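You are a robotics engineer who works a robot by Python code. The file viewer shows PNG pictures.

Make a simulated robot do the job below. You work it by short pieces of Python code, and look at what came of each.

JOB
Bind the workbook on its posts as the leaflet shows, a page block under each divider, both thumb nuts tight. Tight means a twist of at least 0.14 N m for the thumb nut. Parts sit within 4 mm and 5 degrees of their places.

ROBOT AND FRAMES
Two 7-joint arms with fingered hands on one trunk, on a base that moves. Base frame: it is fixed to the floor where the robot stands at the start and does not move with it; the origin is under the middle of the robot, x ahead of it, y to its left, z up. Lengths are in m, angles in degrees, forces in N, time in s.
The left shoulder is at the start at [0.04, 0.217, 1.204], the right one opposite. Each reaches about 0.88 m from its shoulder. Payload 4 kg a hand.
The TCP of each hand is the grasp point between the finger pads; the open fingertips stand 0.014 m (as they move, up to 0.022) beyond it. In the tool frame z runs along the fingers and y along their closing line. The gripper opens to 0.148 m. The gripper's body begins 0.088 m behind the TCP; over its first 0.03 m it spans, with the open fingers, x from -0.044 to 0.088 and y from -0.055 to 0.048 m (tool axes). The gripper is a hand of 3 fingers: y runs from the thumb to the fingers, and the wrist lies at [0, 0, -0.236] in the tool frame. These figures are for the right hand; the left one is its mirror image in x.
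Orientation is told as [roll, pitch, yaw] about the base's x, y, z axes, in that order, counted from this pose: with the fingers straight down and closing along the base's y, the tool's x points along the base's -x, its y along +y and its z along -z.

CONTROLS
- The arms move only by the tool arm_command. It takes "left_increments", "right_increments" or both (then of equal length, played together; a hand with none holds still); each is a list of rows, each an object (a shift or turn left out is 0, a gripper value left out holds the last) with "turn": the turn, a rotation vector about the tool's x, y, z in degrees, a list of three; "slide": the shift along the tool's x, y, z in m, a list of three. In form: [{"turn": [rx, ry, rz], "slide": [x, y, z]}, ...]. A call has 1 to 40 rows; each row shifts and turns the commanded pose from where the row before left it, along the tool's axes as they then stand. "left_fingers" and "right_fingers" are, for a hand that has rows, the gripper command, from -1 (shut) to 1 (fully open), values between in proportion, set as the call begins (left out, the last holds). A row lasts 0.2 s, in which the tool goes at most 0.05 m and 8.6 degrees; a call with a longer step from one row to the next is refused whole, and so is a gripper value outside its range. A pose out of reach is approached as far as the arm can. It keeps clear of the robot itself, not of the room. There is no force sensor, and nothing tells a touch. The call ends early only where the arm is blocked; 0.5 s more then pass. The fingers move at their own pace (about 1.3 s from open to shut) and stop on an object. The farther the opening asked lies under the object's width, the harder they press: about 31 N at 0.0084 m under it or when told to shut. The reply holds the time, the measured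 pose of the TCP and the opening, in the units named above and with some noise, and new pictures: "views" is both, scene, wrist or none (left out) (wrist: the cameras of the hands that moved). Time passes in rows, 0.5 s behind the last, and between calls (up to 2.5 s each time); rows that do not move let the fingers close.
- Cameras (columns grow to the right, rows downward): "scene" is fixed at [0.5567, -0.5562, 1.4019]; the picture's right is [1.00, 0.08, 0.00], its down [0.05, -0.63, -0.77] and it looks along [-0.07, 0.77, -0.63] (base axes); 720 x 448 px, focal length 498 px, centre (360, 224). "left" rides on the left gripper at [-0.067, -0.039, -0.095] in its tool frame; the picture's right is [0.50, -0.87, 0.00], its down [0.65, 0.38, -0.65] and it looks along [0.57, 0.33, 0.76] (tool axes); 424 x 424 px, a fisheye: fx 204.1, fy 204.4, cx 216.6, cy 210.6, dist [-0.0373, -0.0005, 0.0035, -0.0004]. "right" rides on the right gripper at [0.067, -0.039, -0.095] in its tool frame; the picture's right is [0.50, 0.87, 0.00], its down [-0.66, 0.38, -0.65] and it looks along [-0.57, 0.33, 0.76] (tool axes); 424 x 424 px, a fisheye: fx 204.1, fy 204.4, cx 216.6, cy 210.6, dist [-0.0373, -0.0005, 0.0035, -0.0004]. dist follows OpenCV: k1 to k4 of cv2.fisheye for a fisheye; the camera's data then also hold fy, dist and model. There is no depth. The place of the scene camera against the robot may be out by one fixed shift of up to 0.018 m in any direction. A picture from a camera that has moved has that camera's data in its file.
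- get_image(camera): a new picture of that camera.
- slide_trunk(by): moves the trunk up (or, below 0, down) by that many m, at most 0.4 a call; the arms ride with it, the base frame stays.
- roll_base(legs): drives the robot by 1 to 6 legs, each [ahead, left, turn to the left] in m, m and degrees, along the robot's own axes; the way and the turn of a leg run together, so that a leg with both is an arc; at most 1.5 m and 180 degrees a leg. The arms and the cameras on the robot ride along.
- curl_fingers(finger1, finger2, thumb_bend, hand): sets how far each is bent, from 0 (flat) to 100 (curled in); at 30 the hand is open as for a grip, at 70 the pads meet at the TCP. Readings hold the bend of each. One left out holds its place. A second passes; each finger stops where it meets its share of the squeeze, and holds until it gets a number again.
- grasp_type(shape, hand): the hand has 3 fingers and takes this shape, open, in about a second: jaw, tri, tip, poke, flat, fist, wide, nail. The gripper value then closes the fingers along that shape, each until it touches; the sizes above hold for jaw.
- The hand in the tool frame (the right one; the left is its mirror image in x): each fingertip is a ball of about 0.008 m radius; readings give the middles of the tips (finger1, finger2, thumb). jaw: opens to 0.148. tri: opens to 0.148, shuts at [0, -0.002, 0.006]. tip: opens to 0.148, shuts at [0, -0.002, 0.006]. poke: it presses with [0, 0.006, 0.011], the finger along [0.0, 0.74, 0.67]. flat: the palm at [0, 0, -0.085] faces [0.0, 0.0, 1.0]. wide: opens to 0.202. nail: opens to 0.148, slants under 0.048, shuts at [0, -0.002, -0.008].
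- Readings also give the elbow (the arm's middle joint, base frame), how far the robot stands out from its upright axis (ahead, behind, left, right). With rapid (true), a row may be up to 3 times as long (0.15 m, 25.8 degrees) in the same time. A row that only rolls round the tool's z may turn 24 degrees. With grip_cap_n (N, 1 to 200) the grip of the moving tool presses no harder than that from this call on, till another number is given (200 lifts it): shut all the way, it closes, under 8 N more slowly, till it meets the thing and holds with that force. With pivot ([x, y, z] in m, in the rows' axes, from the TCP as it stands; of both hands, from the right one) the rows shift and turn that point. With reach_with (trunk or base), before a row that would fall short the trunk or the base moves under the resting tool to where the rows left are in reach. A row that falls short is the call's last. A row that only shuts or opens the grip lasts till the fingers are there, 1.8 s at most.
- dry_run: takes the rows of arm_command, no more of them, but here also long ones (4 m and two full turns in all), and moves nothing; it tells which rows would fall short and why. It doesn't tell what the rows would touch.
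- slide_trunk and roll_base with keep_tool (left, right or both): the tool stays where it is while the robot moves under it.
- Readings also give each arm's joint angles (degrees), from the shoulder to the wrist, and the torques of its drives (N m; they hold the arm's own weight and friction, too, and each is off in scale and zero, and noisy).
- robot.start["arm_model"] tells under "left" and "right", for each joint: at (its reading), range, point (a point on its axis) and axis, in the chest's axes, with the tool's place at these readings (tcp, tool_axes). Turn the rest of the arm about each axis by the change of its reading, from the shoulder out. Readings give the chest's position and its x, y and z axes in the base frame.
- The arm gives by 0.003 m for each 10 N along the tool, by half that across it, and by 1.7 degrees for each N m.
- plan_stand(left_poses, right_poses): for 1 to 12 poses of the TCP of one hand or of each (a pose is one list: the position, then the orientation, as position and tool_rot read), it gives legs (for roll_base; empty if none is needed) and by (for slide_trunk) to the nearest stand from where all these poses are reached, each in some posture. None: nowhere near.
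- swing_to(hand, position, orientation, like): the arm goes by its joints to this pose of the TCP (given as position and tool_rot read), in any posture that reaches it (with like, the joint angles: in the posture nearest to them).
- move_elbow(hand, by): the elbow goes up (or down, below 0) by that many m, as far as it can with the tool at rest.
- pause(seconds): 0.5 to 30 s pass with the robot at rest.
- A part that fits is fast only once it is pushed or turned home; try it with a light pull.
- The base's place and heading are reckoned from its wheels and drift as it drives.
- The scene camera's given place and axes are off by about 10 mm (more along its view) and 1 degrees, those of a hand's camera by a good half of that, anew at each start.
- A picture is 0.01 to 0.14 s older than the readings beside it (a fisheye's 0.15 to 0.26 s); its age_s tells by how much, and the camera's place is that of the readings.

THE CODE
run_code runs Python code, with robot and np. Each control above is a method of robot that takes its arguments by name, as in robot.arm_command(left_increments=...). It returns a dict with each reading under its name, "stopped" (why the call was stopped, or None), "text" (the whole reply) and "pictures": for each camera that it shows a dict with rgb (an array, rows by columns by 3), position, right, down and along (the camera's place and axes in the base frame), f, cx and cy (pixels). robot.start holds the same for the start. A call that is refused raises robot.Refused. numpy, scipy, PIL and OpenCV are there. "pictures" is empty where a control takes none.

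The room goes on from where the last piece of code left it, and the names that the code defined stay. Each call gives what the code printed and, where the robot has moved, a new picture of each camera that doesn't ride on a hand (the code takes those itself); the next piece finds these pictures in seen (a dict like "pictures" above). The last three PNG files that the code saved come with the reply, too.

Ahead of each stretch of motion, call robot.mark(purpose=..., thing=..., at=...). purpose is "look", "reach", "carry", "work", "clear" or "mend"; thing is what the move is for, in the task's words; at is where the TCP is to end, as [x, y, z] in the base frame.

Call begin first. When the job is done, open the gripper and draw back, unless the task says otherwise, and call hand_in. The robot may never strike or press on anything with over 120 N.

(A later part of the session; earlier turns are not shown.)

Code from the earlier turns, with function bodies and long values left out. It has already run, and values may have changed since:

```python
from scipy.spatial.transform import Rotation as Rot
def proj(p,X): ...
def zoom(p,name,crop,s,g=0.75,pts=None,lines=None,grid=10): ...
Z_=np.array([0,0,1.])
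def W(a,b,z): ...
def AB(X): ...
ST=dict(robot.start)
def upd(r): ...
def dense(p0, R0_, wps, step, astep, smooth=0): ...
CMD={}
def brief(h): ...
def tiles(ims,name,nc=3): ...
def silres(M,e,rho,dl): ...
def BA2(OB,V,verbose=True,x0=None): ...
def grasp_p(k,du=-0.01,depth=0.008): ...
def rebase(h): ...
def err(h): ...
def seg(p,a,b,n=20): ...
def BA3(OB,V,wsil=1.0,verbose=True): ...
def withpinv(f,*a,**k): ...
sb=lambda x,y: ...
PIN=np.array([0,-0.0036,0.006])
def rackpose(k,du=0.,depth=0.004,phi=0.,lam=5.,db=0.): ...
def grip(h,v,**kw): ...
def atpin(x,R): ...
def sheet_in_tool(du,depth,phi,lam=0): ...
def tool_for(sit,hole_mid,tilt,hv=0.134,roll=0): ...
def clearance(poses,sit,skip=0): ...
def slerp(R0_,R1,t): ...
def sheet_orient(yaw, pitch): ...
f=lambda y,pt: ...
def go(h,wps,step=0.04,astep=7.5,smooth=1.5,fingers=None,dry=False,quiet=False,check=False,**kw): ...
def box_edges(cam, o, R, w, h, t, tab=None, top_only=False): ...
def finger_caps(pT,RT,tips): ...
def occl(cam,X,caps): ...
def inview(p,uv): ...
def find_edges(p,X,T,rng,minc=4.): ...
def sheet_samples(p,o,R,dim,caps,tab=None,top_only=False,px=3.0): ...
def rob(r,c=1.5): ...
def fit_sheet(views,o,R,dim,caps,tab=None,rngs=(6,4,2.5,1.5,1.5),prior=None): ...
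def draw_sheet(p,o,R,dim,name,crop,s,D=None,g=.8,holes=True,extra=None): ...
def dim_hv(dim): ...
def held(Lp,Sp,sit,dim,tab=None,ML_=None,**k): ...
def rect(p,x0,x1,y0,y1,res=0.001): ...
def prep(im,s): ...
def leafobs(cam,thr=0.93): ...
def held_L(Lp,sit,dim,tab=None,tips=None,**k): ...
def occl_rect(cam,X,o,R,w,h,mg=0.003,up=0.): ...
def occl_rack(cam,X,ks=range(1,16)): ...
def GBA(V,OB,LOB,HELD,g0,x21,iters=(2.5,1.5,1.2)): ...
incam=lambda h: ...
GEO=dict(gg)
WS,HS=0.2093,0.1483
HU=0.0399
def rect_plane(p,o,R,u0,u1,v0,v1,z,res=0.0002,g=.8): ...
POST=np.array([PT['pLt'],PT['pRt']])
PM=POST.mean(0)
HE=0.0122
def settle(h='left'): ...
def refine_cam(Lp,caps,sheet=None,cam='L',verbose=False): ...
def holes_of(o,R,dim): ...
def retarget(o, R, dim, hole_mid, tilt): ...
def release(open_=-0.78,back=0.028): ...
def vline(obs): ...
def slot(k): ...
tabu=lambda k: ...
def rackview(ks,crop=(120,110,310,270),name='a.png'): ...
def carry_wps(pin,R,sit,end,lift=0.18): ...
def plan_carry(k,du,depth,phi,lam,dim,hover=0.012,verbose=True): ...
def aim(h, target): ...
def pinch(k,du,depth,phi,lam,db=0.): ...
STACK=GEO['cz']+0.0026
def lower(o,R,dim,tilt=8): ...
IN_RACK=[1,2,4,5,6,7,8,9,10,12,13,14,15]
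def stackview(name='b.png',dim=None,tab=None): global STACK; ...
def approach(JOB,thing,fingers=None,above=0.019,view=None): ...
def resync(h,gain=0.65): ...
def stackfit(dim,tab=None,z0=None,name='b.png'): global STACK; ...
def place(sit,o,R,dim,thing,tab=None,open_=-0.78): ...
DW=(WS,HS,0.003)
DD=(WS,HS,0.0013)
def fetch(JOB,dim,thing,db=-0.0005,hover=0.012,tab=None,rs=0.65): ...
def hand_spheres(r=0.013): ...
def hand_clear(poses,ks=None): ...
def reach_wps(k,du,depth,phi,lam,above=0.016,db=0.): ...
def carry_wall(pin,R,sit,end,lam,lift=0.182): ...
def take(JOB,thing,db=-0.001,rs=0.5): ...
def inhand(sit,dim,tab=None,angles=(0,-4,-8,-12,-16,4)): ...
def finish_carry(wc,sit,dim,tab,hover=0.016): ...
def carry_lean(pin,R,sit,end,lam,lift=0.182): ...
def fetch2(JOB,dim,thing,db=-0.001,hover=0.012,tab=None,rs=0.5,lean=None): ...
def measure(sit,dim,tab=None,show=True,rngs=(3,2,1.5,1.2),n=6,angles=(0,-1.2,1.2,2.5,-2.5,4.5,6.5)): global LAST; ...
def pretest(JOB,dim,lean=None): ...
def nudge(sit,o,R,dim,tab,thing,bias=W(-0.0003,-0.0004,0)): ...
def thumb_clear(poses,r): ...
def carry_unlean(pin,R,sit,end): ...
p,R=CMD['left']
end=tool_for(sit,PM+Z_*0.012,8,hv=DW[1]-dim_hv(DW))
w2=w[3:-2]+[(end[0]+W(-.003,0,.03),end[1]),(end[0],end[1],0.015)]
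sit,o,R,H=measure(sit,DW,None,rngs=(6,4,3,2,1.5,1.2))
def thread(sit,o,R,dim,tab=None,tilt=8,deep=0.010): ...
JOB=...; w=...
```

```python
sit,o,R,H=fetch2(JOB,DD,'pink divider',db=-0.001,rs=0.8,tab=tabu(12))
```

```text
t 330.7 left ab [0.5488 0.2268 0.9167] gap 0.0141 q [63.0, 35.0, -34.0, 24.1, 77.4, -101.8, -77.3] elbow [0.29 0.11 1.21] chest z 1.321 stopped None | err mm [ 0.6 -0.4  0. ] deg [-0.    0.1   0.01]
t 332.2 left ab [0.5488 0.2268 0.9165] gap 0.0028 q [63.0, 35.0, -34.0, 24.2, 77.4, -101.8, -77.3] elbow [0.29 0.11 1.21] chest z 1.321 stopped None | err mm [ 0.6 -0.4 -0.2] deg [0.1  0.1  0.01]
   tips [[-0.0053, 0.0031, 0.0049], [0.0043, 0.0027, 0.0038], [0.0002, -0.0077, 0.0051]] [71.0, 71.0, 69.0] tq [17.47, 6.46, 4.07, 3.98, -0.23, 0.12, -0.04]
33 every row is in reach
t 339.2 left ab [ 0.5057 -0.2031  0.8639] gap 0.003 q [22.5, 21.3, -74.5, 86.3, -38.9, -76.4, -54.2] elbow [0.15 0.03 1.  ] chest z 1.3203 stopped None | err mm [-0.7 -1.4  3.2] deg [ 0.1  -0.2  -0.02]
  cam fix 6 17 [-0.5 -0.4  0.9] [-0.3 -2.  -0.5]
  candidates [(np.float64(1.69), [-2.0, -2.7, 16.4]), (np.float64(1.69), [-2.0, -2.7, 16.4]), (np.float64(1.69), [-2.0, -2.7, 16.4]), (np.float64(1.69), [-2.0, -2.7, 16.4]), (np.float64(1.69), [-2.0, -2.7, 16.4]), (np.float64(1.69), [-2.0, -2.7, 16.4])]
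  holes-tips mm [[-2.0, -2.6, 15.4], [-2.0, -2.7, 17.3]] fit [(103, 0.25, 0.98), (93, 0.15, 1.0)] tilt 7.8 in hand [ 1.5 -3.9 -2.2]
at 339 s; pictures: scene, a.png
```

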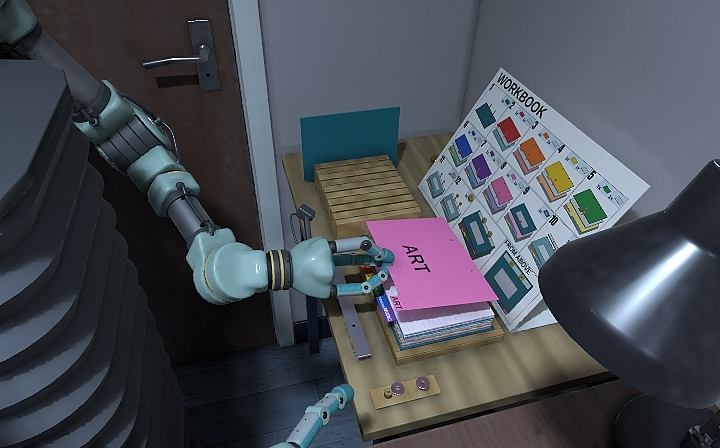

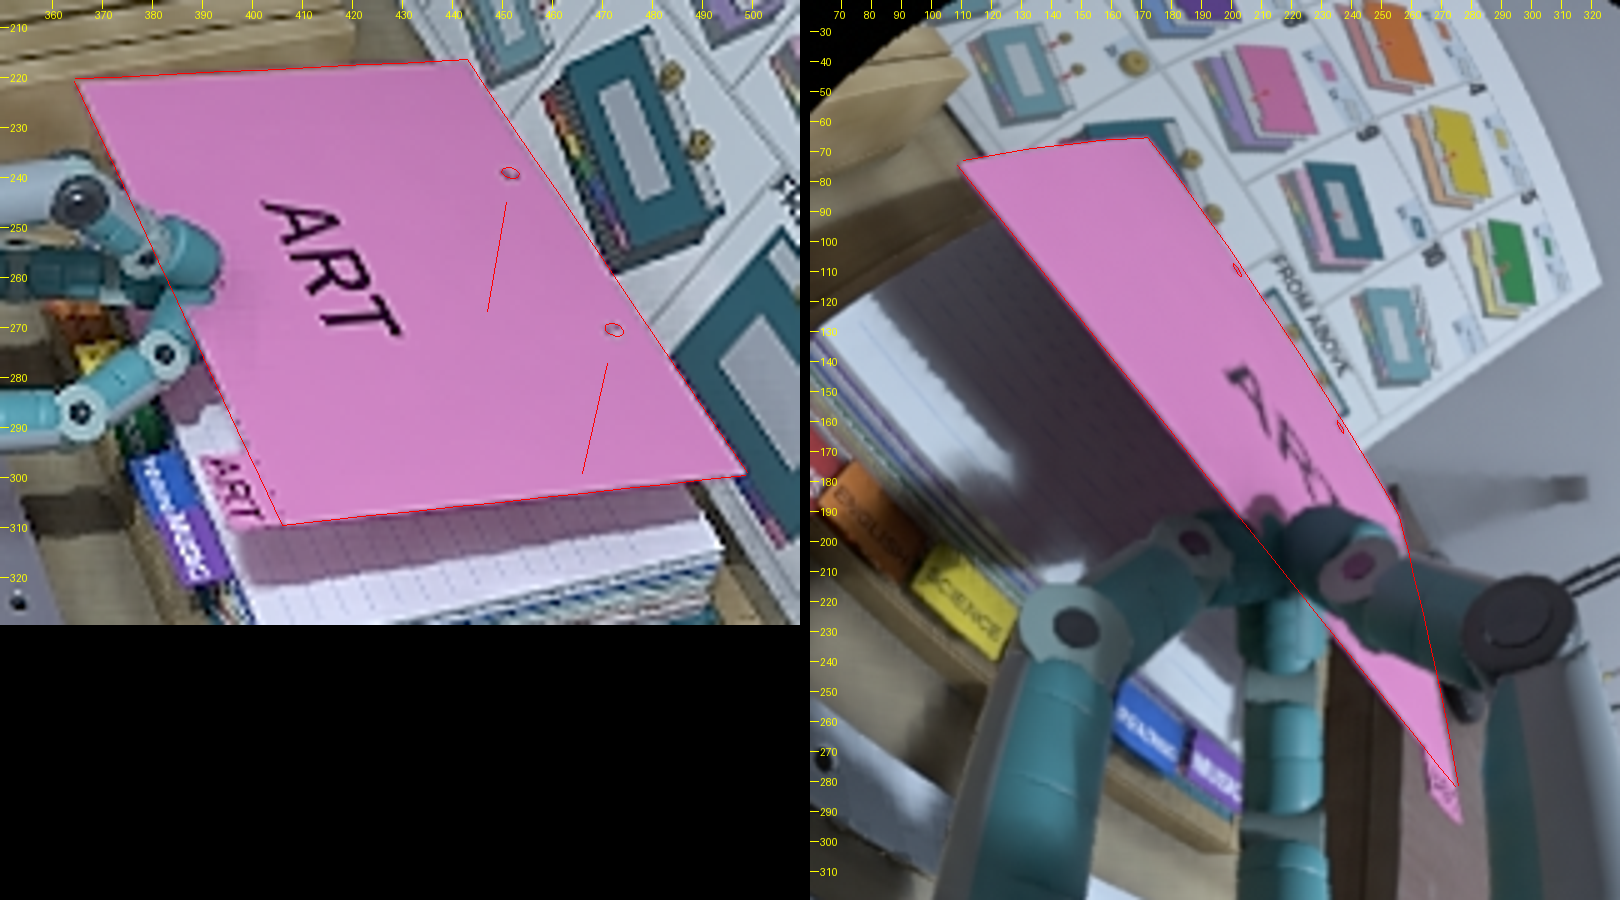

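```python
place(sit,o,R,DD,'pink divider',tabu(12),open_=-0.81)
assert STACK-GEO['cz']<0.037
print(WS,HS,HE,HU,{k:v for k,v in GEO.items()})
DC=(0.2167,0.1563,0.0025)
JOB=dict(k=10,du=0.0,depth=0.001,phi=0,lam=0)
L,S=approach(JOB,'front cover',above=0.021,view=[10])
```

```text
cam fix 6 16 [-0.4 -0.1  0.3] [ 1.5 -0.8 -0.9]
  candidates [(np.float64(1.7), [0.8, -0.9, 2.7]), (np.float64(1.7), [0.8, -0.9, 2.7]), (np.float64(1.69), [0.8, -0.9, 2.7]), (np.float64(1.68), [0.8, -0.9, 2.7]), (np.float64(1.64), [1.0, -0.8, 2.6]), (np.float64(1.13), [2.5, -5.2, 10.0])]
  holes-tips mm [[0.7, -0.9, 2.5], [0.8, -1.0, 2.8]] fit [(102, 0.22, 0.99), (100, 0.13, 0.96)] tilt 8.0 in hand [ 0.9 -2.5 -0.8]
  cam fix 6 15 [-0.4 -1.   0.8] [-1.3 -3.5 -2.8]
  candidates [(np.float64(1.75), [-0.3, 0.6, -8.4]), (np.float64(1.75), [-0.3, 0.6, -8.4]), (np.float64(1.75), [-0.2, 0.6, -8.4]), (np.float64(1.62), [-2.2, 0.1, -7.8]), (np.float64(1.61), [-2.2, 0.1, -7.8]), (np.float64(1.61), [-2.2, 0.1, -7.8])]
  holes-tips mm [[-0.3, 0.6, -8.2], [-0.2, 0.5, -8.7]] fit [(102, 0.1, 0.94), (95, 0.13, 0.98)] tilt 7.4 in hand [ 2.4 -3.4 -1.1]
  turn in grip [0.64 0.09 0.09]
t 342.3 left ab [ 0.5052 -0.2014  0.8375] gap 0.003 q [22.3, 19.7, -75.3, 80.2, -41.1, -74.7, -51.7] elbow [0.15 0.02 1.  ] chest z 1.3203 stopped None | err mm [-2.3 -1.8  1.9] deg [0.18 0.   0.07]
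t 345.2 left ab [ 0.4668 -0.2011  0.8659] gap 0.0133 q [18.8, 23.2, -75.1, 92.8, -37.9, -81.0, -56.9] elbow [0.12 0.04 0.99] chest z 1.3207 stopped None | err mm [-1.2 -1.   2.2] deg [0.08 0.1  0.17]
  top sheet: height over back cover mm 34.9 tilt/roll/turn deg [-0.02 -0.47 -0.11] holes [[-0.6, -0.1], [-0.4, -0.2]]
0.2093 0.1483 0.0122 0.0399 {'ra': np.float64(0.5513542518173951), 'rb': np.float64(0.029883111595579846), 'rz': np.float64(0.9147995803496283), 'ryaw': np.float64(0.014853201969337928), 'pitch': np.float64(0.02247228060858797), 'Ws': np.float64(0.20905699106334305), 'Hs': np.float64(0.14848128580599768), 'Wc': np.float64(0.21665539764872654), 'Hc': np.float64(0.15628052468107703), 'ca': np.float64(0.5791329666745589), 'cb': np.float64(-0.2014561646043161), 'cz': np.float64(0.7796393870280731), 'cyaw': np.float64(0.012607163517502417), 'pa': np.float64(0.061429674021826634), 'pb': np.float64(0.039840256199952497), 'pz': np.float64(0.052837063982229315), 'ba': np.float64(0.44683638421110383), 'bb': np.float64(-0.2029269614761244), 'bz': np.float64(0.7748274333004412), 'byaw': np.float64(0.013661070024084534), 'bl': np.float64(0.198814664019335), 'bw': np.float64(0.022341909085609787)}
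clear rack/wall 0.034 0.006 0.094
t 350.3 left ab [0.5491 0.1821 0.9446] gap 0.0134 q [53.1, 32.0, -12.8, 48.2, 73.7, -125.4, -57.8] elbow [0.28 0.11 1.15] chest z 1.3205 stopped None | err mm [ 0.4 -1.4  0.9] deg [ 0.1  -0.1  -0.19]
settled err mm [-0.4 -1.9  0.9] deg [ 0.07 -0.12 -0.22]
tips [[0.536194433950686, 0.17484370072095706, 0.9382595782612166], [0.5609988039200082, 0.17424446655849093, 0.9389108453673412], [0.5477176540833646, 0.19663802846322226, 0.9383113086832345]]
at 350 s; pictures: scene, c.png, b.png, a.png
```

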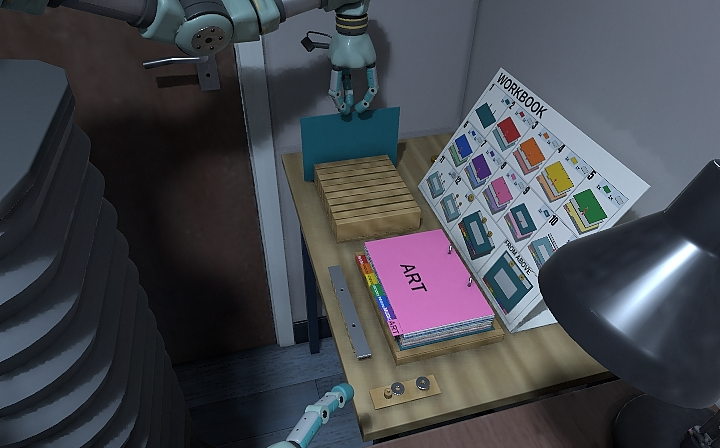

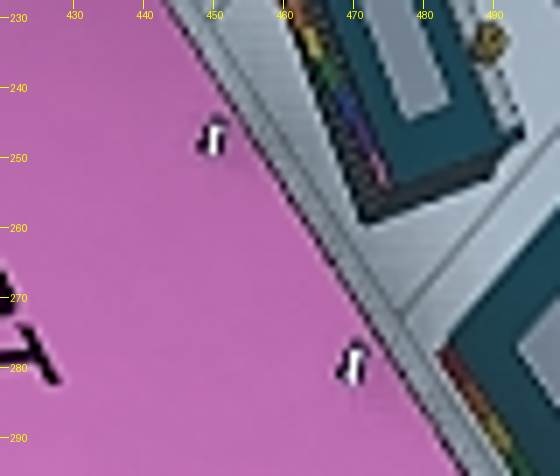

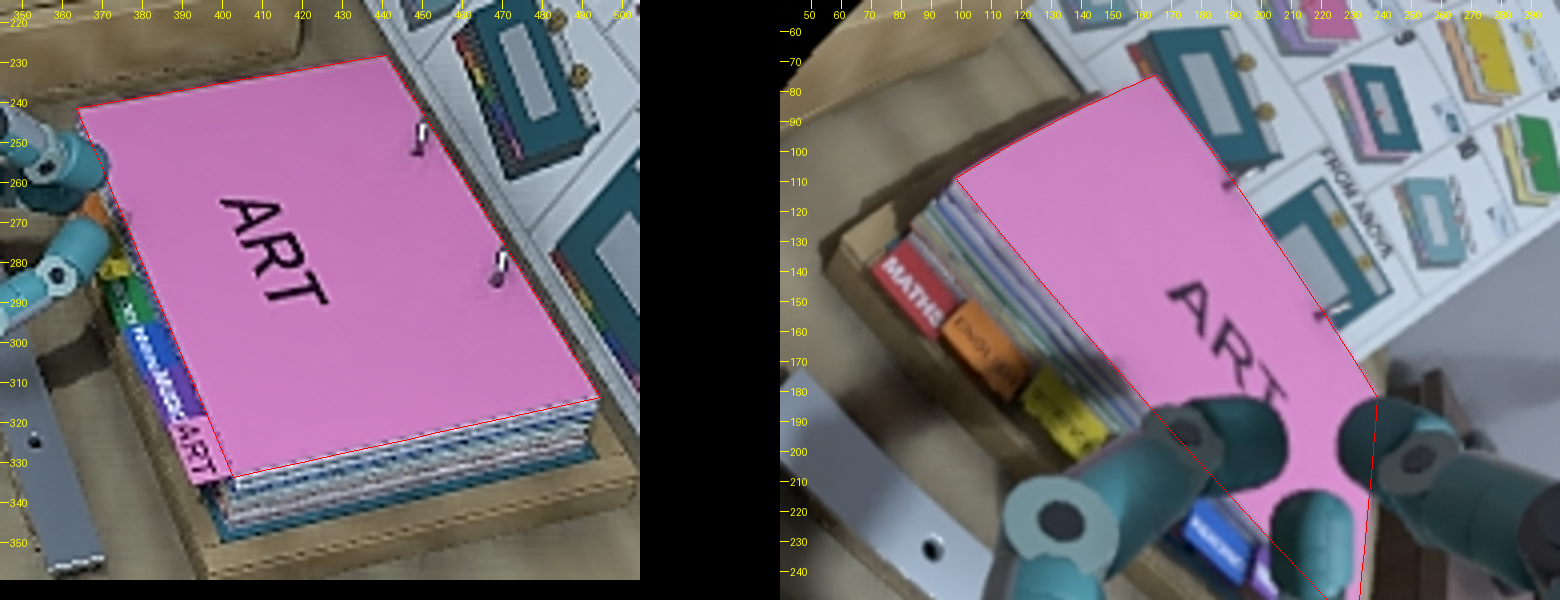

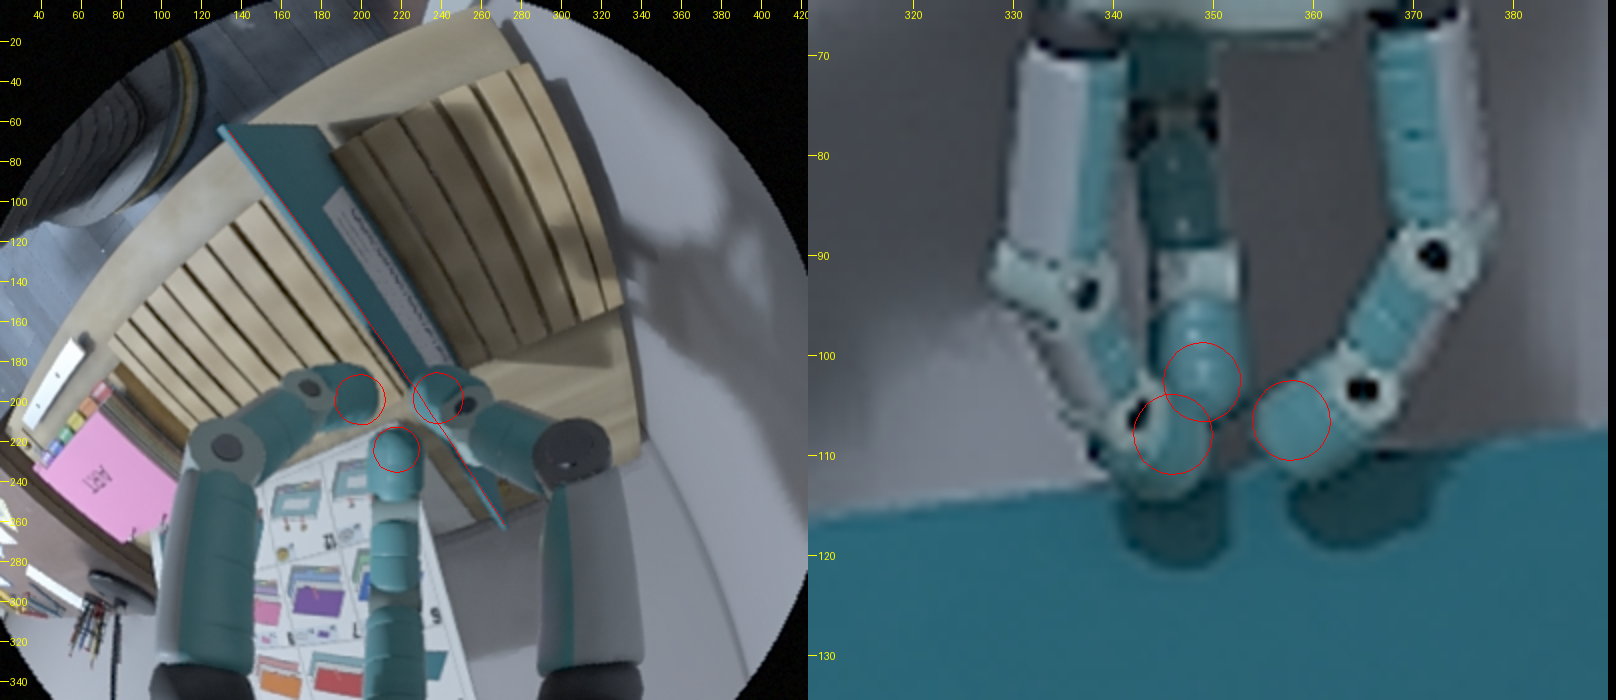

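```python
r=upd(robot.move_elbow(hand='left',by=0.05)); brief('left')
pretest(JOB,DC)
def carry_wps_c(pin,R,sit,end): return carry_wps(pin,R,sit,end,lift=0.10)
g,sit,end,wc=plan_carry(**JOB,dim=DC,hover=0.014,verbose=True)
```

```text
t 352.1 left ab [0.5483 0.1815 0.9436] gap 0.0134 q [62.4, 43.0, -54.6, 47.9, 98.5, -106.0, -56.6] elbow [0.27 0.15 1.21] chest z 1.3211 stopped None | err mm [-0.3 -1.9 -0.1] deg [ 0.1   0.   -0.19]
35 every row is in reach
left fingertips at the last pose, as now bent (base frame): [[0.505, -0.02, 0.854], [0.514, -0.044, 0.855], [0.513, -0.031, 0.876]]
[[ 0.     0.     0.     0.     0.     0.     0.001  0.021  0.024  0.027  0.03   0.029  0.029  0.03   0.031  0.034  0.034  0.033  0.034  0.037  0.041
   0.04   0.034  0.028  0.024  0.04   0.051  0.058  0.064  0.066  0.066  0.066]
 [ 0.032  0.037  0.045  0.058  0.076  0.093  0.109  0.119  0.122  0.124  0.126  0.126  0.126  0.127  0.128  0.129  0.128  0.126  0.125  0.126  0.127
   0.127  0.126  0.126  0.126  0.125  0.115  0.101  0.088  0.078  0.071  0.067]
 [ 0.187  0.187  0.187  0.187  0.187  0.187  0.187  0.188  0.194  0.2    0.205  0.208  0.21   0.209  0.207  0.202  0.188  0.168  0.146  0.122  0.096
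   0.065  0.032 -0.002 -0.036 -0.067 -0.081 -0.088 -0.094 -0.096 -0.096 -0.096]]
at 352 s; pictures: scene
```

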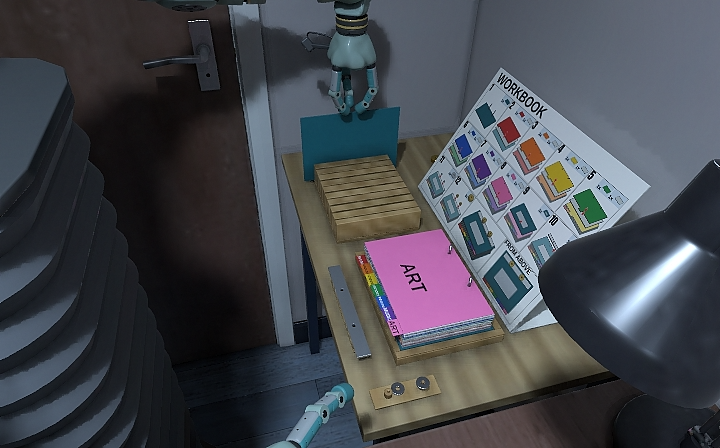

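```python
def carry_low(pin,R,sit,end,lift=0.11):
    o,Rts=sit; pe,Re=end; tb=AB(pin); eb=AB(pe+Re@PIN); zt=tb[2]+lift
    f=lambda y,pt:sheet_orient(y,pt)@Rts.T
    L=tb[1]-eb[1]; bb=lambda t:tb[1]-L*t; aa=lambda t:tb[0]+(eb[0]-tb[0])*t
    return [atpin(pin+Z_*0.008,R)+(0.008,),atpin(pin+Z_*0.04,f(0,0))+(0.015,),atpin(W(tb[0],tb[1],zt-.025),f(0,0)),
            atpin(W(aa(.1),bb(.10),zt),f(-22,9)),
            atpin(W(aa(.25),bb(.27),zt),f(-55,26)),
            atpin(W(aa(.5),bb(.58),zt-.012),f(-80,52)),
            atpin(W(aa(.9)-.008,bb(.94),0.965),f(-88,72)),atpin(W(eb[0]-.003,eb[1],eb[2]+.03),Re),(pe,Re,0.015)]
g,sit,end,wc=plan_carry(**JOB,dim=DC,hover=0.018,verbose=False)
w=carry_low(g[0]+g[1]@PIN,g[1],sit,end); c=clearance(dense(*g,w,0.035,7,1.5),sit); print(c.round(3).T[[1,2]])
assert c[8:,2].min()>0.842 and c[10:,1].min()>0.05
assert go('left',[g+(0.03,)]+w,step=0.035,astep=7,smooth=1.5,dry=True)
take(JOB,'front cover',db=-0.0005,rs=0.6)
p,R=CMD['left']; w=carry_low(p+R@PIN,R,sit,end)
robot.mark(purpose='carry',thing='front cover onto the posts',at=end[0].tolist())
assert go('left',w,step=0.035,astep=7,smooth=1.5,dry=True)
go('left',w,step=0.035,astep=7,smooth=1.5)
sit,o,R,H=measure(sit,DC,None,rngs=(7,5,3,2,1.5,1.2),angles=(0,-1.2,1.2,-2.5,2.5,-4.5,-6.5))
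```

```text
[[0.032 0.036 0.043 0.052 0.066 0.075 0.079 0.084 0.088 0.089 0.089 0.091 0.092 0.094 0.095 0.094 0.095 0.097 0.1   0.102 0.103 0.105 0.107 0.107
  0.099 0.089 0.08  0.072 0.069]
 [0.78  0.789 0.803 0.821 0.849 0.866 0.874 0.882 0.887 0.889 0.89  0.892 0.895 0.899 0.902 0.905 0.909 0.915 0.923 0.926 0.925 0.923 0.922 0.917
  0.902 0.883 0.867 0.854 0.849]]
29 every row is in reach
t 353.7 left ab [0.5472 0.1807 0.9242] gap 0.0134 q [61.2, 41.3, -54.2, 44.0, 96.7, -102.8, -59.8] elbow [0.27 0.14 1.2 ] chest z 1.321 stopped None | err mm [-1.5 -2.2  1.5] deg [-0.5   0.19  0.31]
t 355.0 left ab [0.5473 0.1818 0.9228] gap 0.0031 q [61.2, 41.3, -54.2, 44.0, 96.6, -102.7, -59.8] elbow [0.27 0.14 1.2 ] chest z 1.3211 stopped None | err mm [-1.4 -1.2  0.1] deg [-0.5   0.19  0.31]
   tips [[-0.0068, 0.0034, 0.0044], [0.0041, 0.0032, 0.0047], [-0.0003, -0.009, 0.0053]] [71.0, 71.0, 69.0] tq [17.62, 6.05, 6.57, 3.57, 0.1, 0.32, -0.04]
29 every row is in reach
t 362.0 left ab [ 0.5048 -0.2041  0.8683] gap 0.0031 q [32.6, 22.7, -90.6, 87.8, -25.1, -90.0, -43.2] elbow [0.19 0.03 1.03] chest z 1.3203 stopped None | err mm [ 0.4 -2.4  1.3] deg [-0.4   0.29  0.28]
  cam fix 6 16 [-0.6 -1.   0.5] [-1.3 -0.3 -2.4]
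  candidates [(np.float64(1.46), [0.1, -1.4, 15.8]), (np.float64(1.46), [0.1, -1.3, 15.8]), (np.float64(1.45), [0.0, -1.3, 15.9]), (np.float64(1.43), [0.1, -1.4, 15.8]), (np.float64(1.43), [0.1, -1.4, 15.8]), (np.float64(1.24), [2.1, -7.3, 21.3])]
  holes-tips mm [[0.2, -1.3, 17.2], [-0.1, -1.4, 14.5]] fit [(110, 0.22, 0.86), (99, 0.17, 0.91)] tilt 9.4 in hand [ 0.5 -3.  -2.6]
at 362 s; pictures: scene, a.png
```

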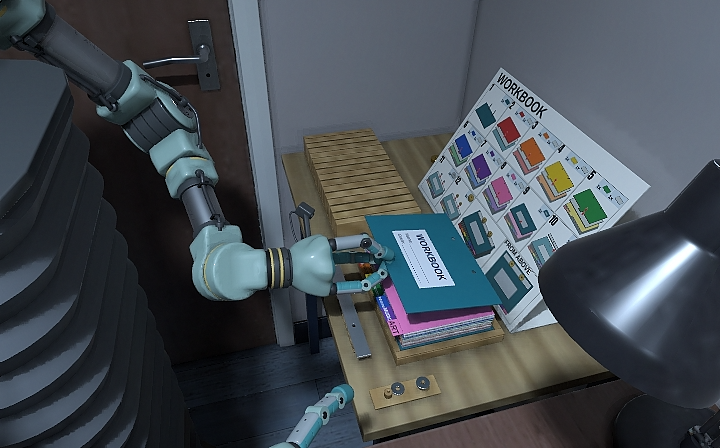

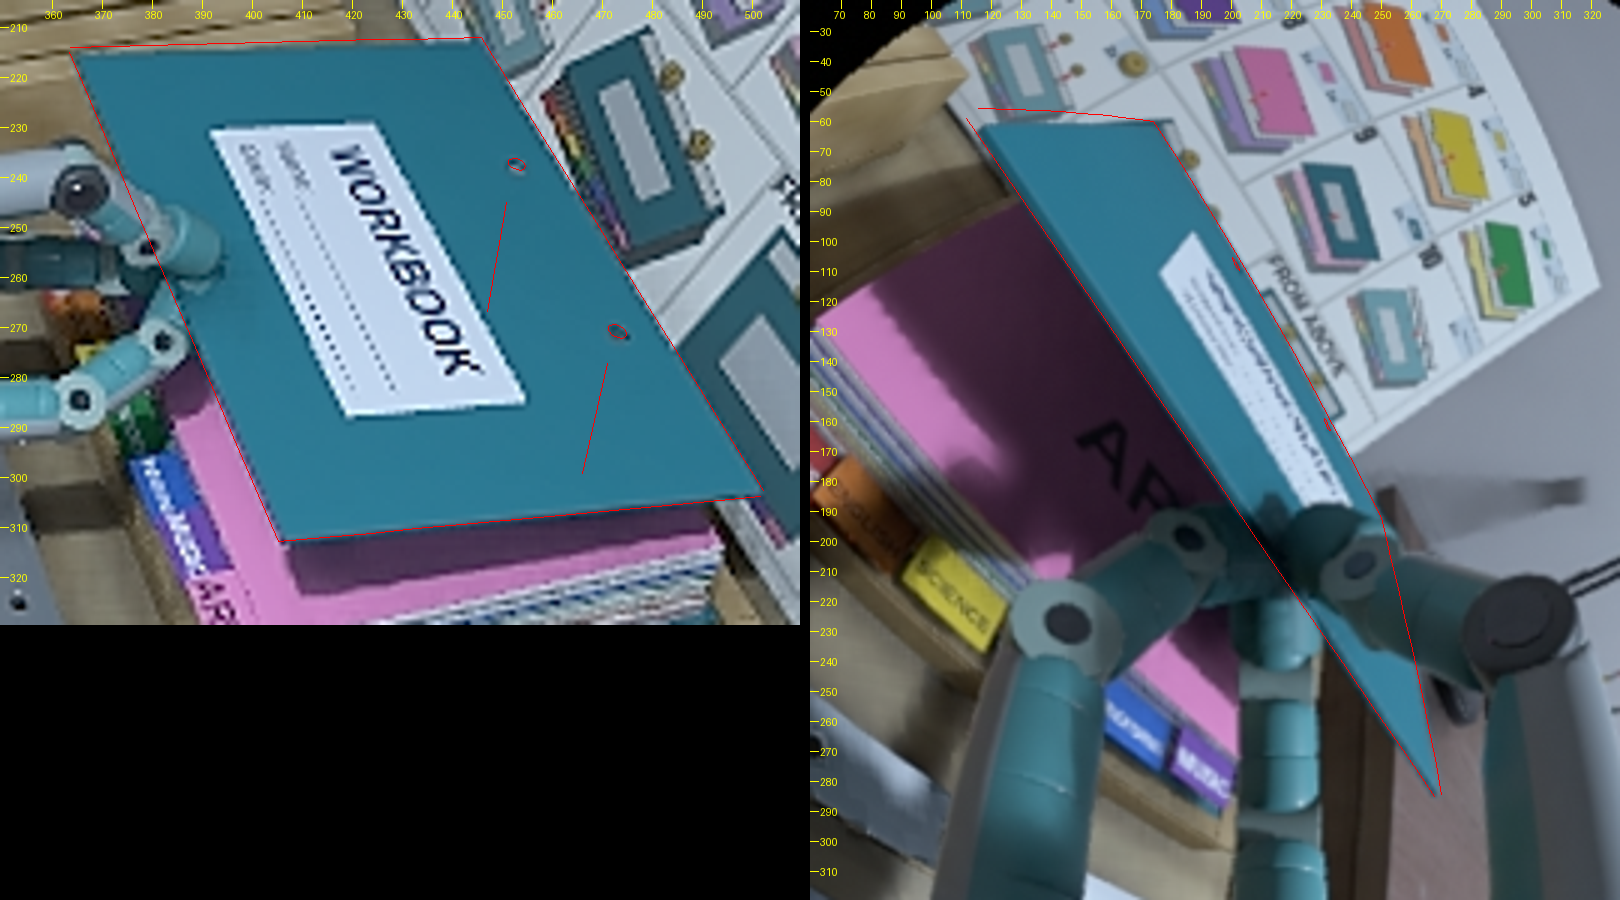

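```python
ps,pc=LAST['ps'],LAST['pc']; pT,RT=LAST['pT'],LAST['RT']; caps=finger_caps(pT,RT,ST['left_fingertips'])
def score(o,R,dim):
    s=0
    for p in(ps,pc):
        Xl,Tl=sheet_samples(p,o,R,dim,caps,None); X=o+Xl@R.T; q,n_,ok,g=find_edges(p,X,Tl@R.T,1.2)
        r=((proj(p,X)-q)*n_).sum(1); s+=np.mean(ok*np.exp(-.5*(r/.45)**2))
    return s
res=[]
for wd in (0.2153,0.2167,0.218):
  for ht in (0.1543,0.1563):
    for th in (0.002,0.003):
      for du in (0,0.0015,0.003):
        dim=(wd,ht,th); o1,R1,D,info=fit_sheet([(ps,1.),(pc,1.)],o+R@[du,0,0],R,dim,caps,None,rngs=(3,2,1.5,1.2)); res.append((score(o1,R1,dim),dim,du,o1,R1))
res.sort(key=lambda c:-c[0])
for c in res[:12]: print(round(c[0],3),c[1],c[2],(AB(holes_of(c[3],c[4],c[1])-POST)*1000).round(1).tolist())
_,dim,_,o1,R1=res[0]
tiles([draw_sheet(ps,o1,R1,dim,None,(350,205,510,330),5,None),draw_sheet(pc,o1,R1,dim,None,(60,20,330,320),3,None)],'a.png',2)
draw_sheet(ps,o1,R1,dim,'b.png',(438,228,488,280),18,None)
```

```text
1.597 (0.2153, 0.1563, 0.002) 0.003 [[0.1, -2.2, 17.4], [-0.2, -2.2, 14.7]]
1.596 (0.2153, 0.1563, 0.002) 0 [[0.1, -2.2, 17.4], [-0.2, -2.3, 14.8]]
1.596 (0.2153, 0.1563, 0.002) 0.0015 [[0.1, -2.2, 17.4], [-0.2, -2.3, 14.8]]
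1.589 (0.2153, 0.1543, 0.002) 0.003 [[0.4, -2.5, 17.5], [-0.1, -2.6, 15.1]]
1.582 (0.2153, 0.1543, 0.002) 0 [[0.3, -2.4, 17.6], [-0.1, -2.5, 15.1]]
1.582 (0.2153, 0.1543, 0.002) 0.0015 [[0.4, -2.5, 17.5], [-0.0, -2.6, 15.1]]
1.553 (0.2153, 0.1543, 0.003) 0.0015 [[0.4, -1.7, 17.2], [0.0, -1.8, 14.4]]
1.547 (0.2153, 0.1543, 0.003) 0.003 [[0.4, -1.7, 17.2], [0.0, -1.8, 14.4]]
1.547 (0.2153, 0.1543, 0.003) 0 [[0.4, -1.7, 17.2], [0.1, -1.8, 14.4]]
1.526 (0.2167, 0.1543, 0.002) 0.003 [[0.5, -2.0, 17.5], [-0.0, -2.1, 15.1]]
1.525 (0.2167, 0.1543, 0.002) 0.0015 [[0.5, -2.0, 17.5], [-0.0, -2.1, 15.1]]
1.522 (0.2167, 0.1543, 0.002) 0 [[0.5, -2.0, 17.5], [-0.0, -2.1, 15.1]]
at 362 s; pictures: a.png, b.png
```

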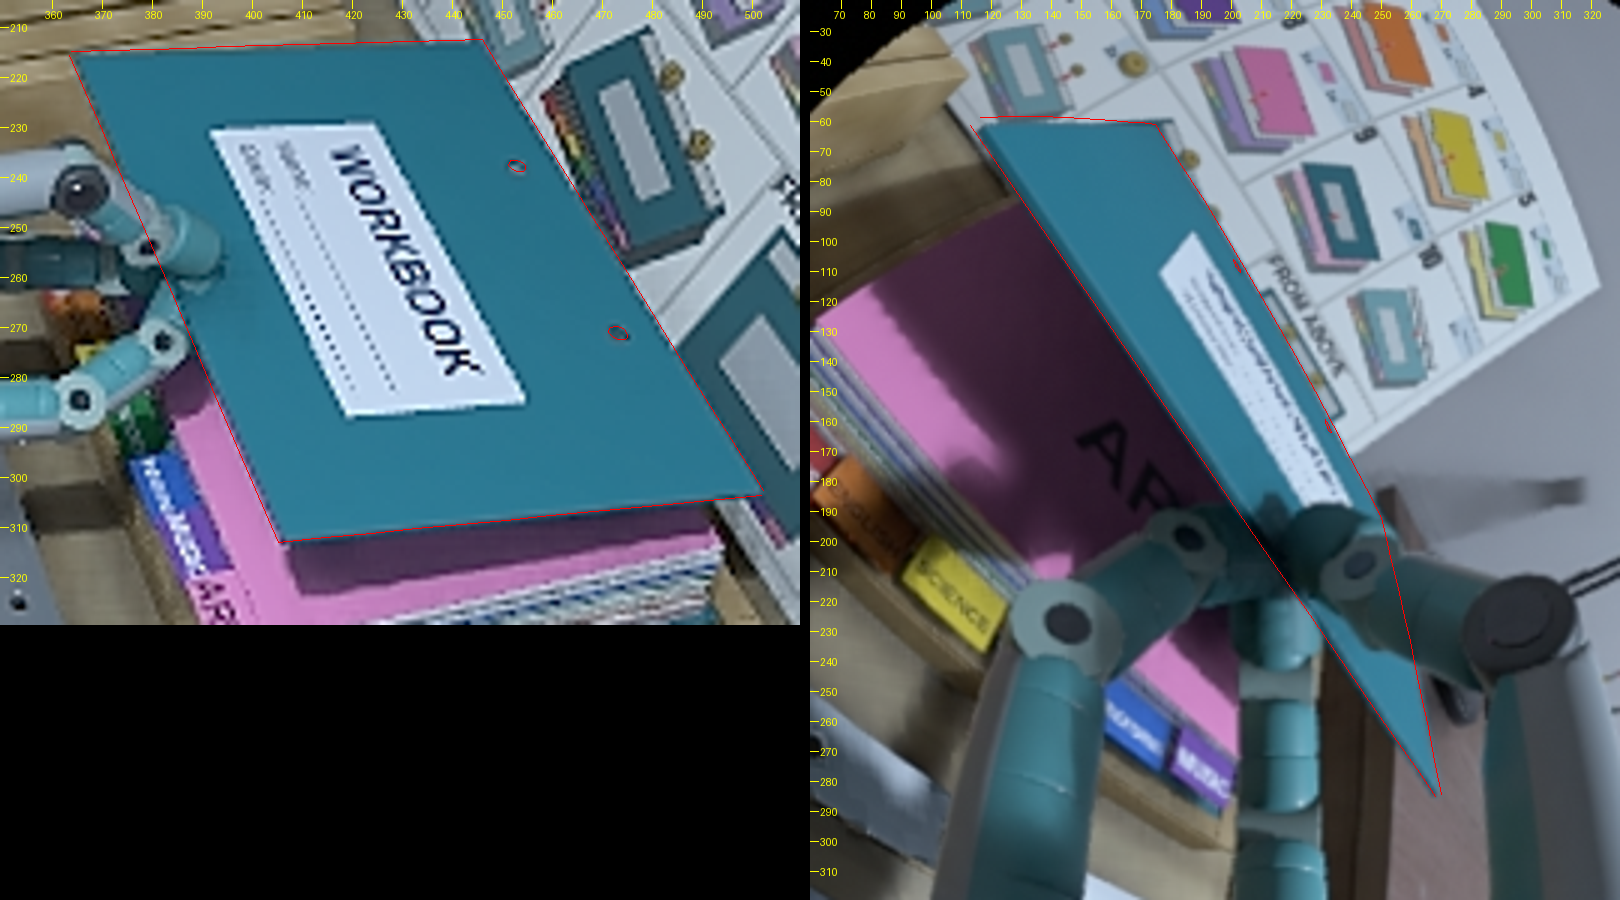

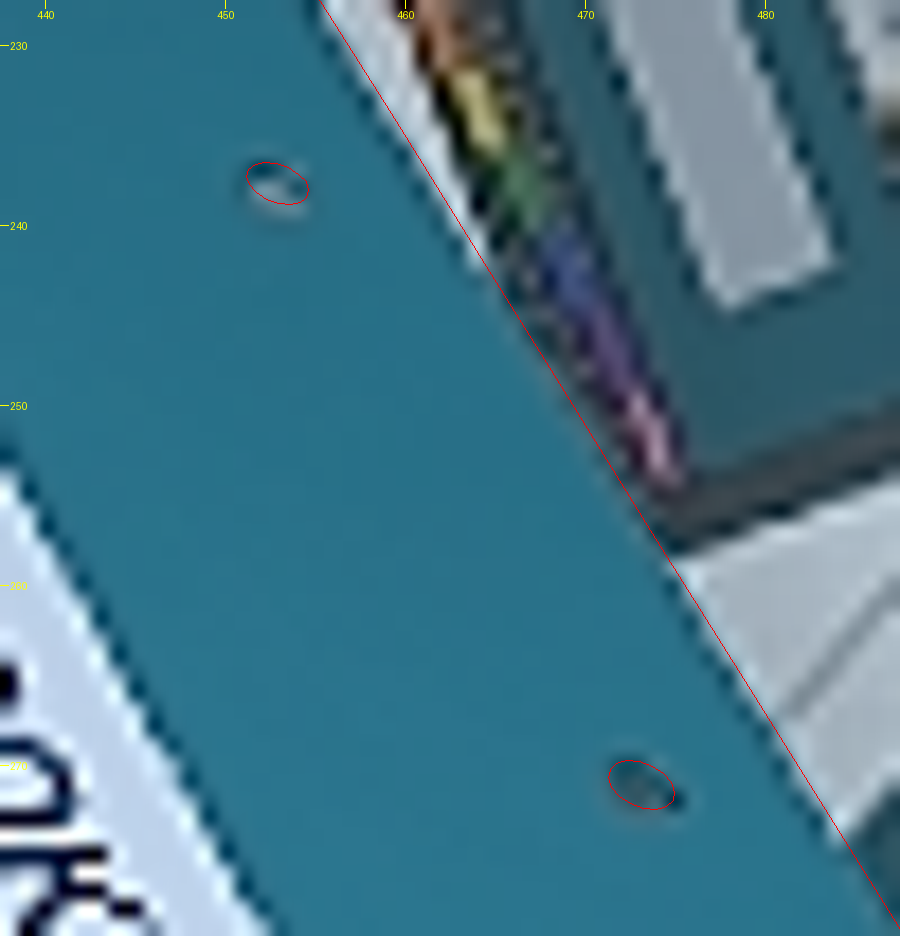

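```python
res=[]
for wd in (0.2113,0.2123,0.2133,0.2143,0.2153):
  for ht in (0.1523,0.1543,0.1563):
    for th in (0.002,0.0028):
      for du in (0,0.002):
        dim=(wd,ht,th); o1,R1,D,info=fit_sheet([(ps,1.),(pc,1.)],o+R@[du,0,0],R,dim,caps,None,rngs=(4,3,2,1.5,1.2)); res.append((score(o1,R1,dim),dim,du,o1,R1))
res.sort(key=lambda c:-c[0])
for c in res[:24:2]: print(round(c[0],3),c[1],c[2],(AB(holes_of(c[3],c[4],c[1])-POST)*1000).round(1).tolist())
_,dim,_,o1,R1=res[0]
tiles([draw_sheet(ps,o1,R1,dim,None,(350,205,510,330),5,None),draw_sheet(pc,o1,R1,dim,None,(60,20,330,320),3,None)],'a.png',2)
draw_sheet(ps,o1,R1,dim,'b.png',(438,228,488,280),18,None)
```

```text
1.715 (0.2123, 0.1563, 0.0028) 0.002 [[-0.4, -2.3, 17.4], [-0.1, -2.3, 14.2]]
1.691 (0.2123, 0.1543, 0.0028) 0 [[0.0, -2.4, 17.5], [0.0, -2.4, 14.4]]
1.689 (0.2133, 0.1543, 0.0028) 0 [[0.2, -2.5, 17.3], [-0.0, -2.6, 14.5]]
1.687 (0.2133, 0.1563, 0.002) 0 [[-0.4, -2.6, 17.7], [-0.3, -2.6, 14.7]]
1.65 (0.2133, 0.1543, 0.002) 0.002 [[0.1, -2.5, 17.8], [-0.0, -2.6, 14.8]]
1.647 (0.2133, 0.1563, 0.0028) 0.002 [[-0.1, -2.4, 17.2], [-0.1, -2.4, 14.3]]
1.642 (0.2143, 0.1563, 0.002) 0.002 [[-0.1, -2.6, 17.5], [-0.2, -2.7, 14.8]]
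1.64 (0.2143, 0.1543, 0.002) 0 [[0.2, -2.7, 17.6], [-0.0, -2.8, 15.1]]
1.618 (0.2143, 0.1543, 0.0028) 0 [[0.4, -2.3, 17.3], [-0.0, -2.3, 14.5]]
1.616 (0.2113, 0.1563, 0.0028) 0 [[-0.7, -2.0, 17.6], [-0.2, -2.1, 14.2]]
1.599 (0.2123, 0.1563, 0.002) 0.002 [[-0.5, -2.2, 17.8], [-0.2, -2.3, 14.6]]
1.596 (0.2153, 0.1563, 0.002) 0.002 [[0.0, -2.2, 17.5], [-0.2, -2.3, 14.8]]
at 362 s; pictures: a.png, b.png
```

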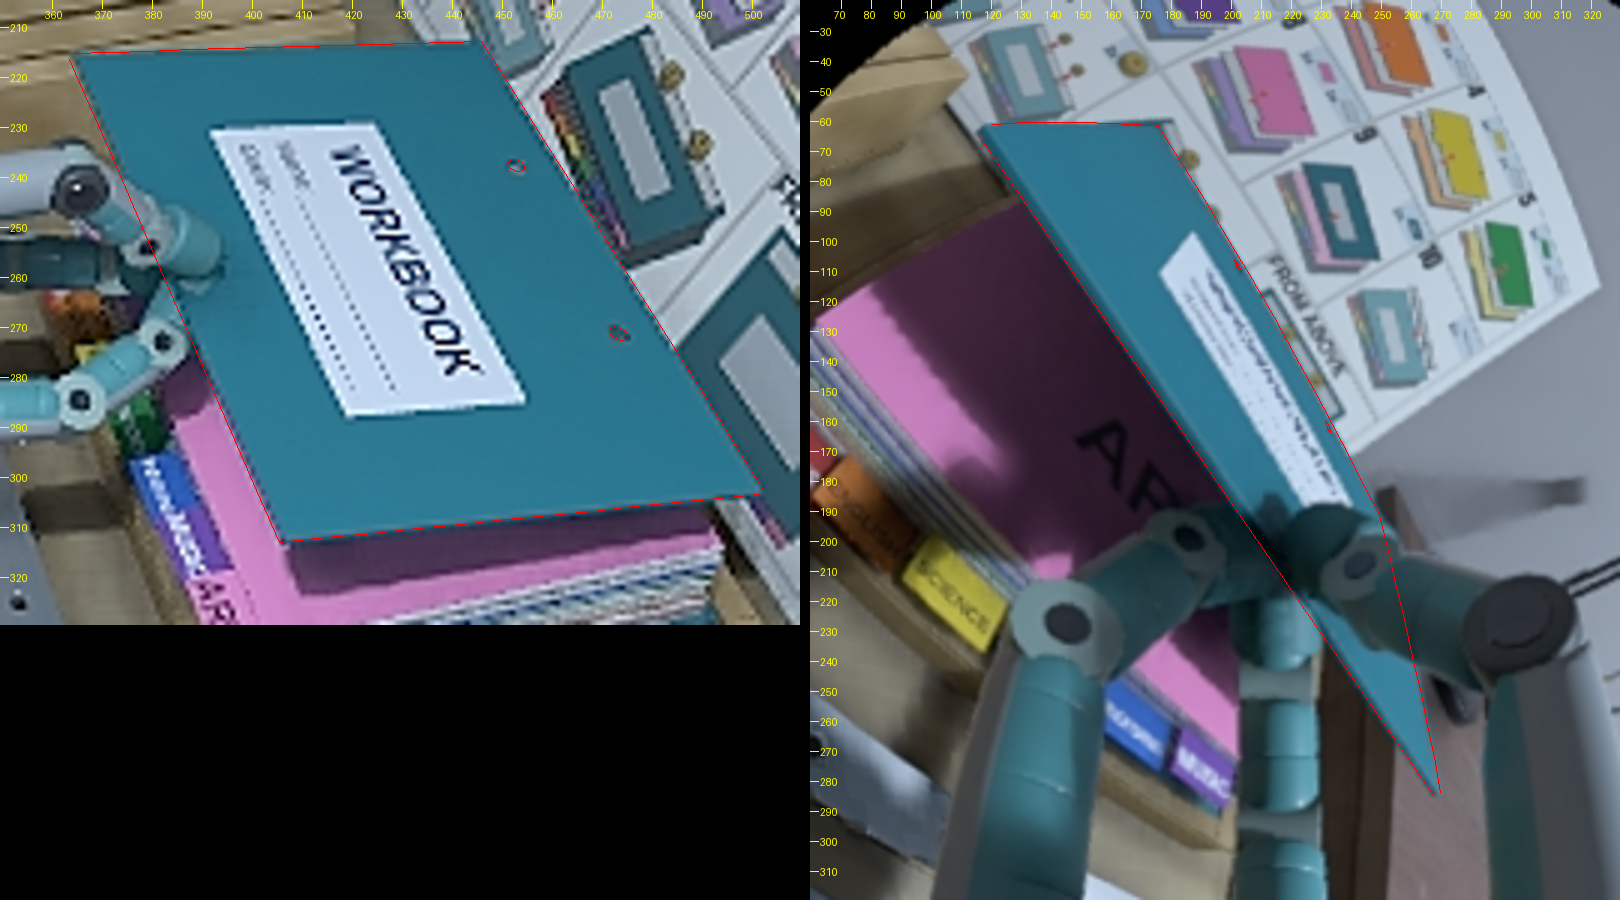

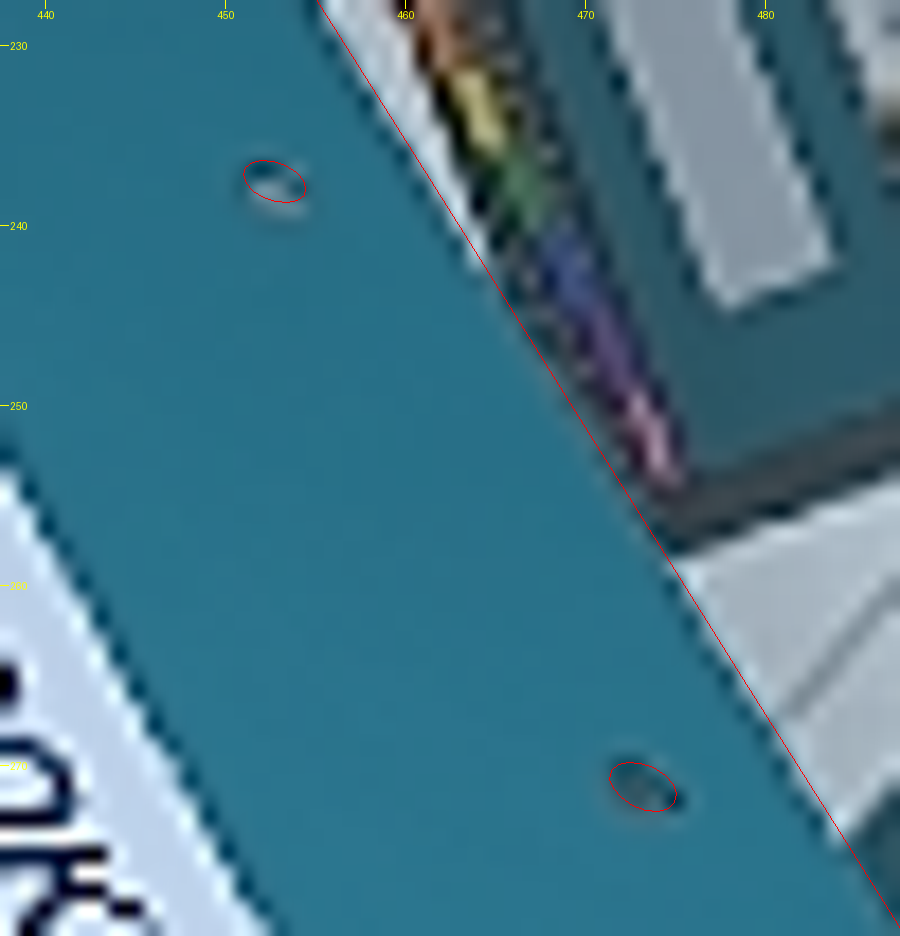

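```python
DC=(0.2128,0.1563,0.0026)
o,R=res[0][3],res[0][4]; sit=(RT.T@(o-pT),RT.T@R)
ok,sit,o,R=thread(sit,o,R,DC,None,tilt=7.5,deep=0.011); print(ok)
if ok:
    robot.mark(purpose='clear',thing='front cover',at=(CMD['left'][0]+W(-.04,0,.028)).tolist())
    release(-0.78); stackfit(DC,None,STACK+DC[2])
```

```text
cam fix 6 17 [-0.6 -0.6 -0.2] [-0.   5.1 -0.8]
  candidates [(np.float64(1.63), [-0.4, -1.0, 6.2]), (np.float64(1.61), [-0.4, -1.4, 6.4]), (np.float64(1.61), [-0.4, -1.4, 6.4]), (np.float64(1.61), [-0.4, -1.4, 6.4]), (np.float64(1.61), [-0.4, -1.4, 6.4]), (np.float64(1.09), [1.3, -8.4, 13.8])]
  holes-tips mm [[-0.3, -0.9, 6.6], [-0.5, -1.1, 5.8]] fit [(112, 0.14, 0.99), (96, 0.12, 0.97)] tilt 7.5 in hand [ 2.8 -1.7 -3.1]
  cam fix 5 15 [-0.8 -0.3  0.8] [ 0.1 -2.6 -2.2]
  candidates [(np.float64(1.47), [-0.0, -0.4, -8.0]), (np.float64(1.36), [-0.2, 0.3, -8.0]), (np.float64(1.36), [-0.1, 0.3, -8.0]), (np.float64(1.34), [0.3, -1.4, -8.2]), (np.float64(1.3), [-2.2, -0.2, -7.6]), (np.float64(1.21), [-0.1, -0.2, -10.7])]
  holes-tips mm [[-0.2, -0.3, -7.6], [0.1, -0.4, -8.3]] fit [(94, 0.16, 0.91), (105, 0.17, 0.91)] tilt 7.1 in hand [ 3.1 -4.7 -3.8]
  turn in grip [ 0.5  -0.69 -0.38]
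True
t 367.7 left ab [ 0.4644 -0.2001  0.8619] gap 0.0149 q [27.9, 24.3, -91.2, 90.4, -30.4, -93.5, -38.2] elbow [0.17 0.04 1.02] chest z 1.3204 stopped None | err mm [ 0.3 -1.5  1.5] deg [-0.01  0.18 -0.1 ]
  top sheet: height over back cover mm 36.8 tilt/roll/turn deg [ 0.18 -0.9  -0.95] holes [[-0.8, 0.1], [0.5, 0.1]]
at 368 s; pictures: scene, c.png, b.png
```

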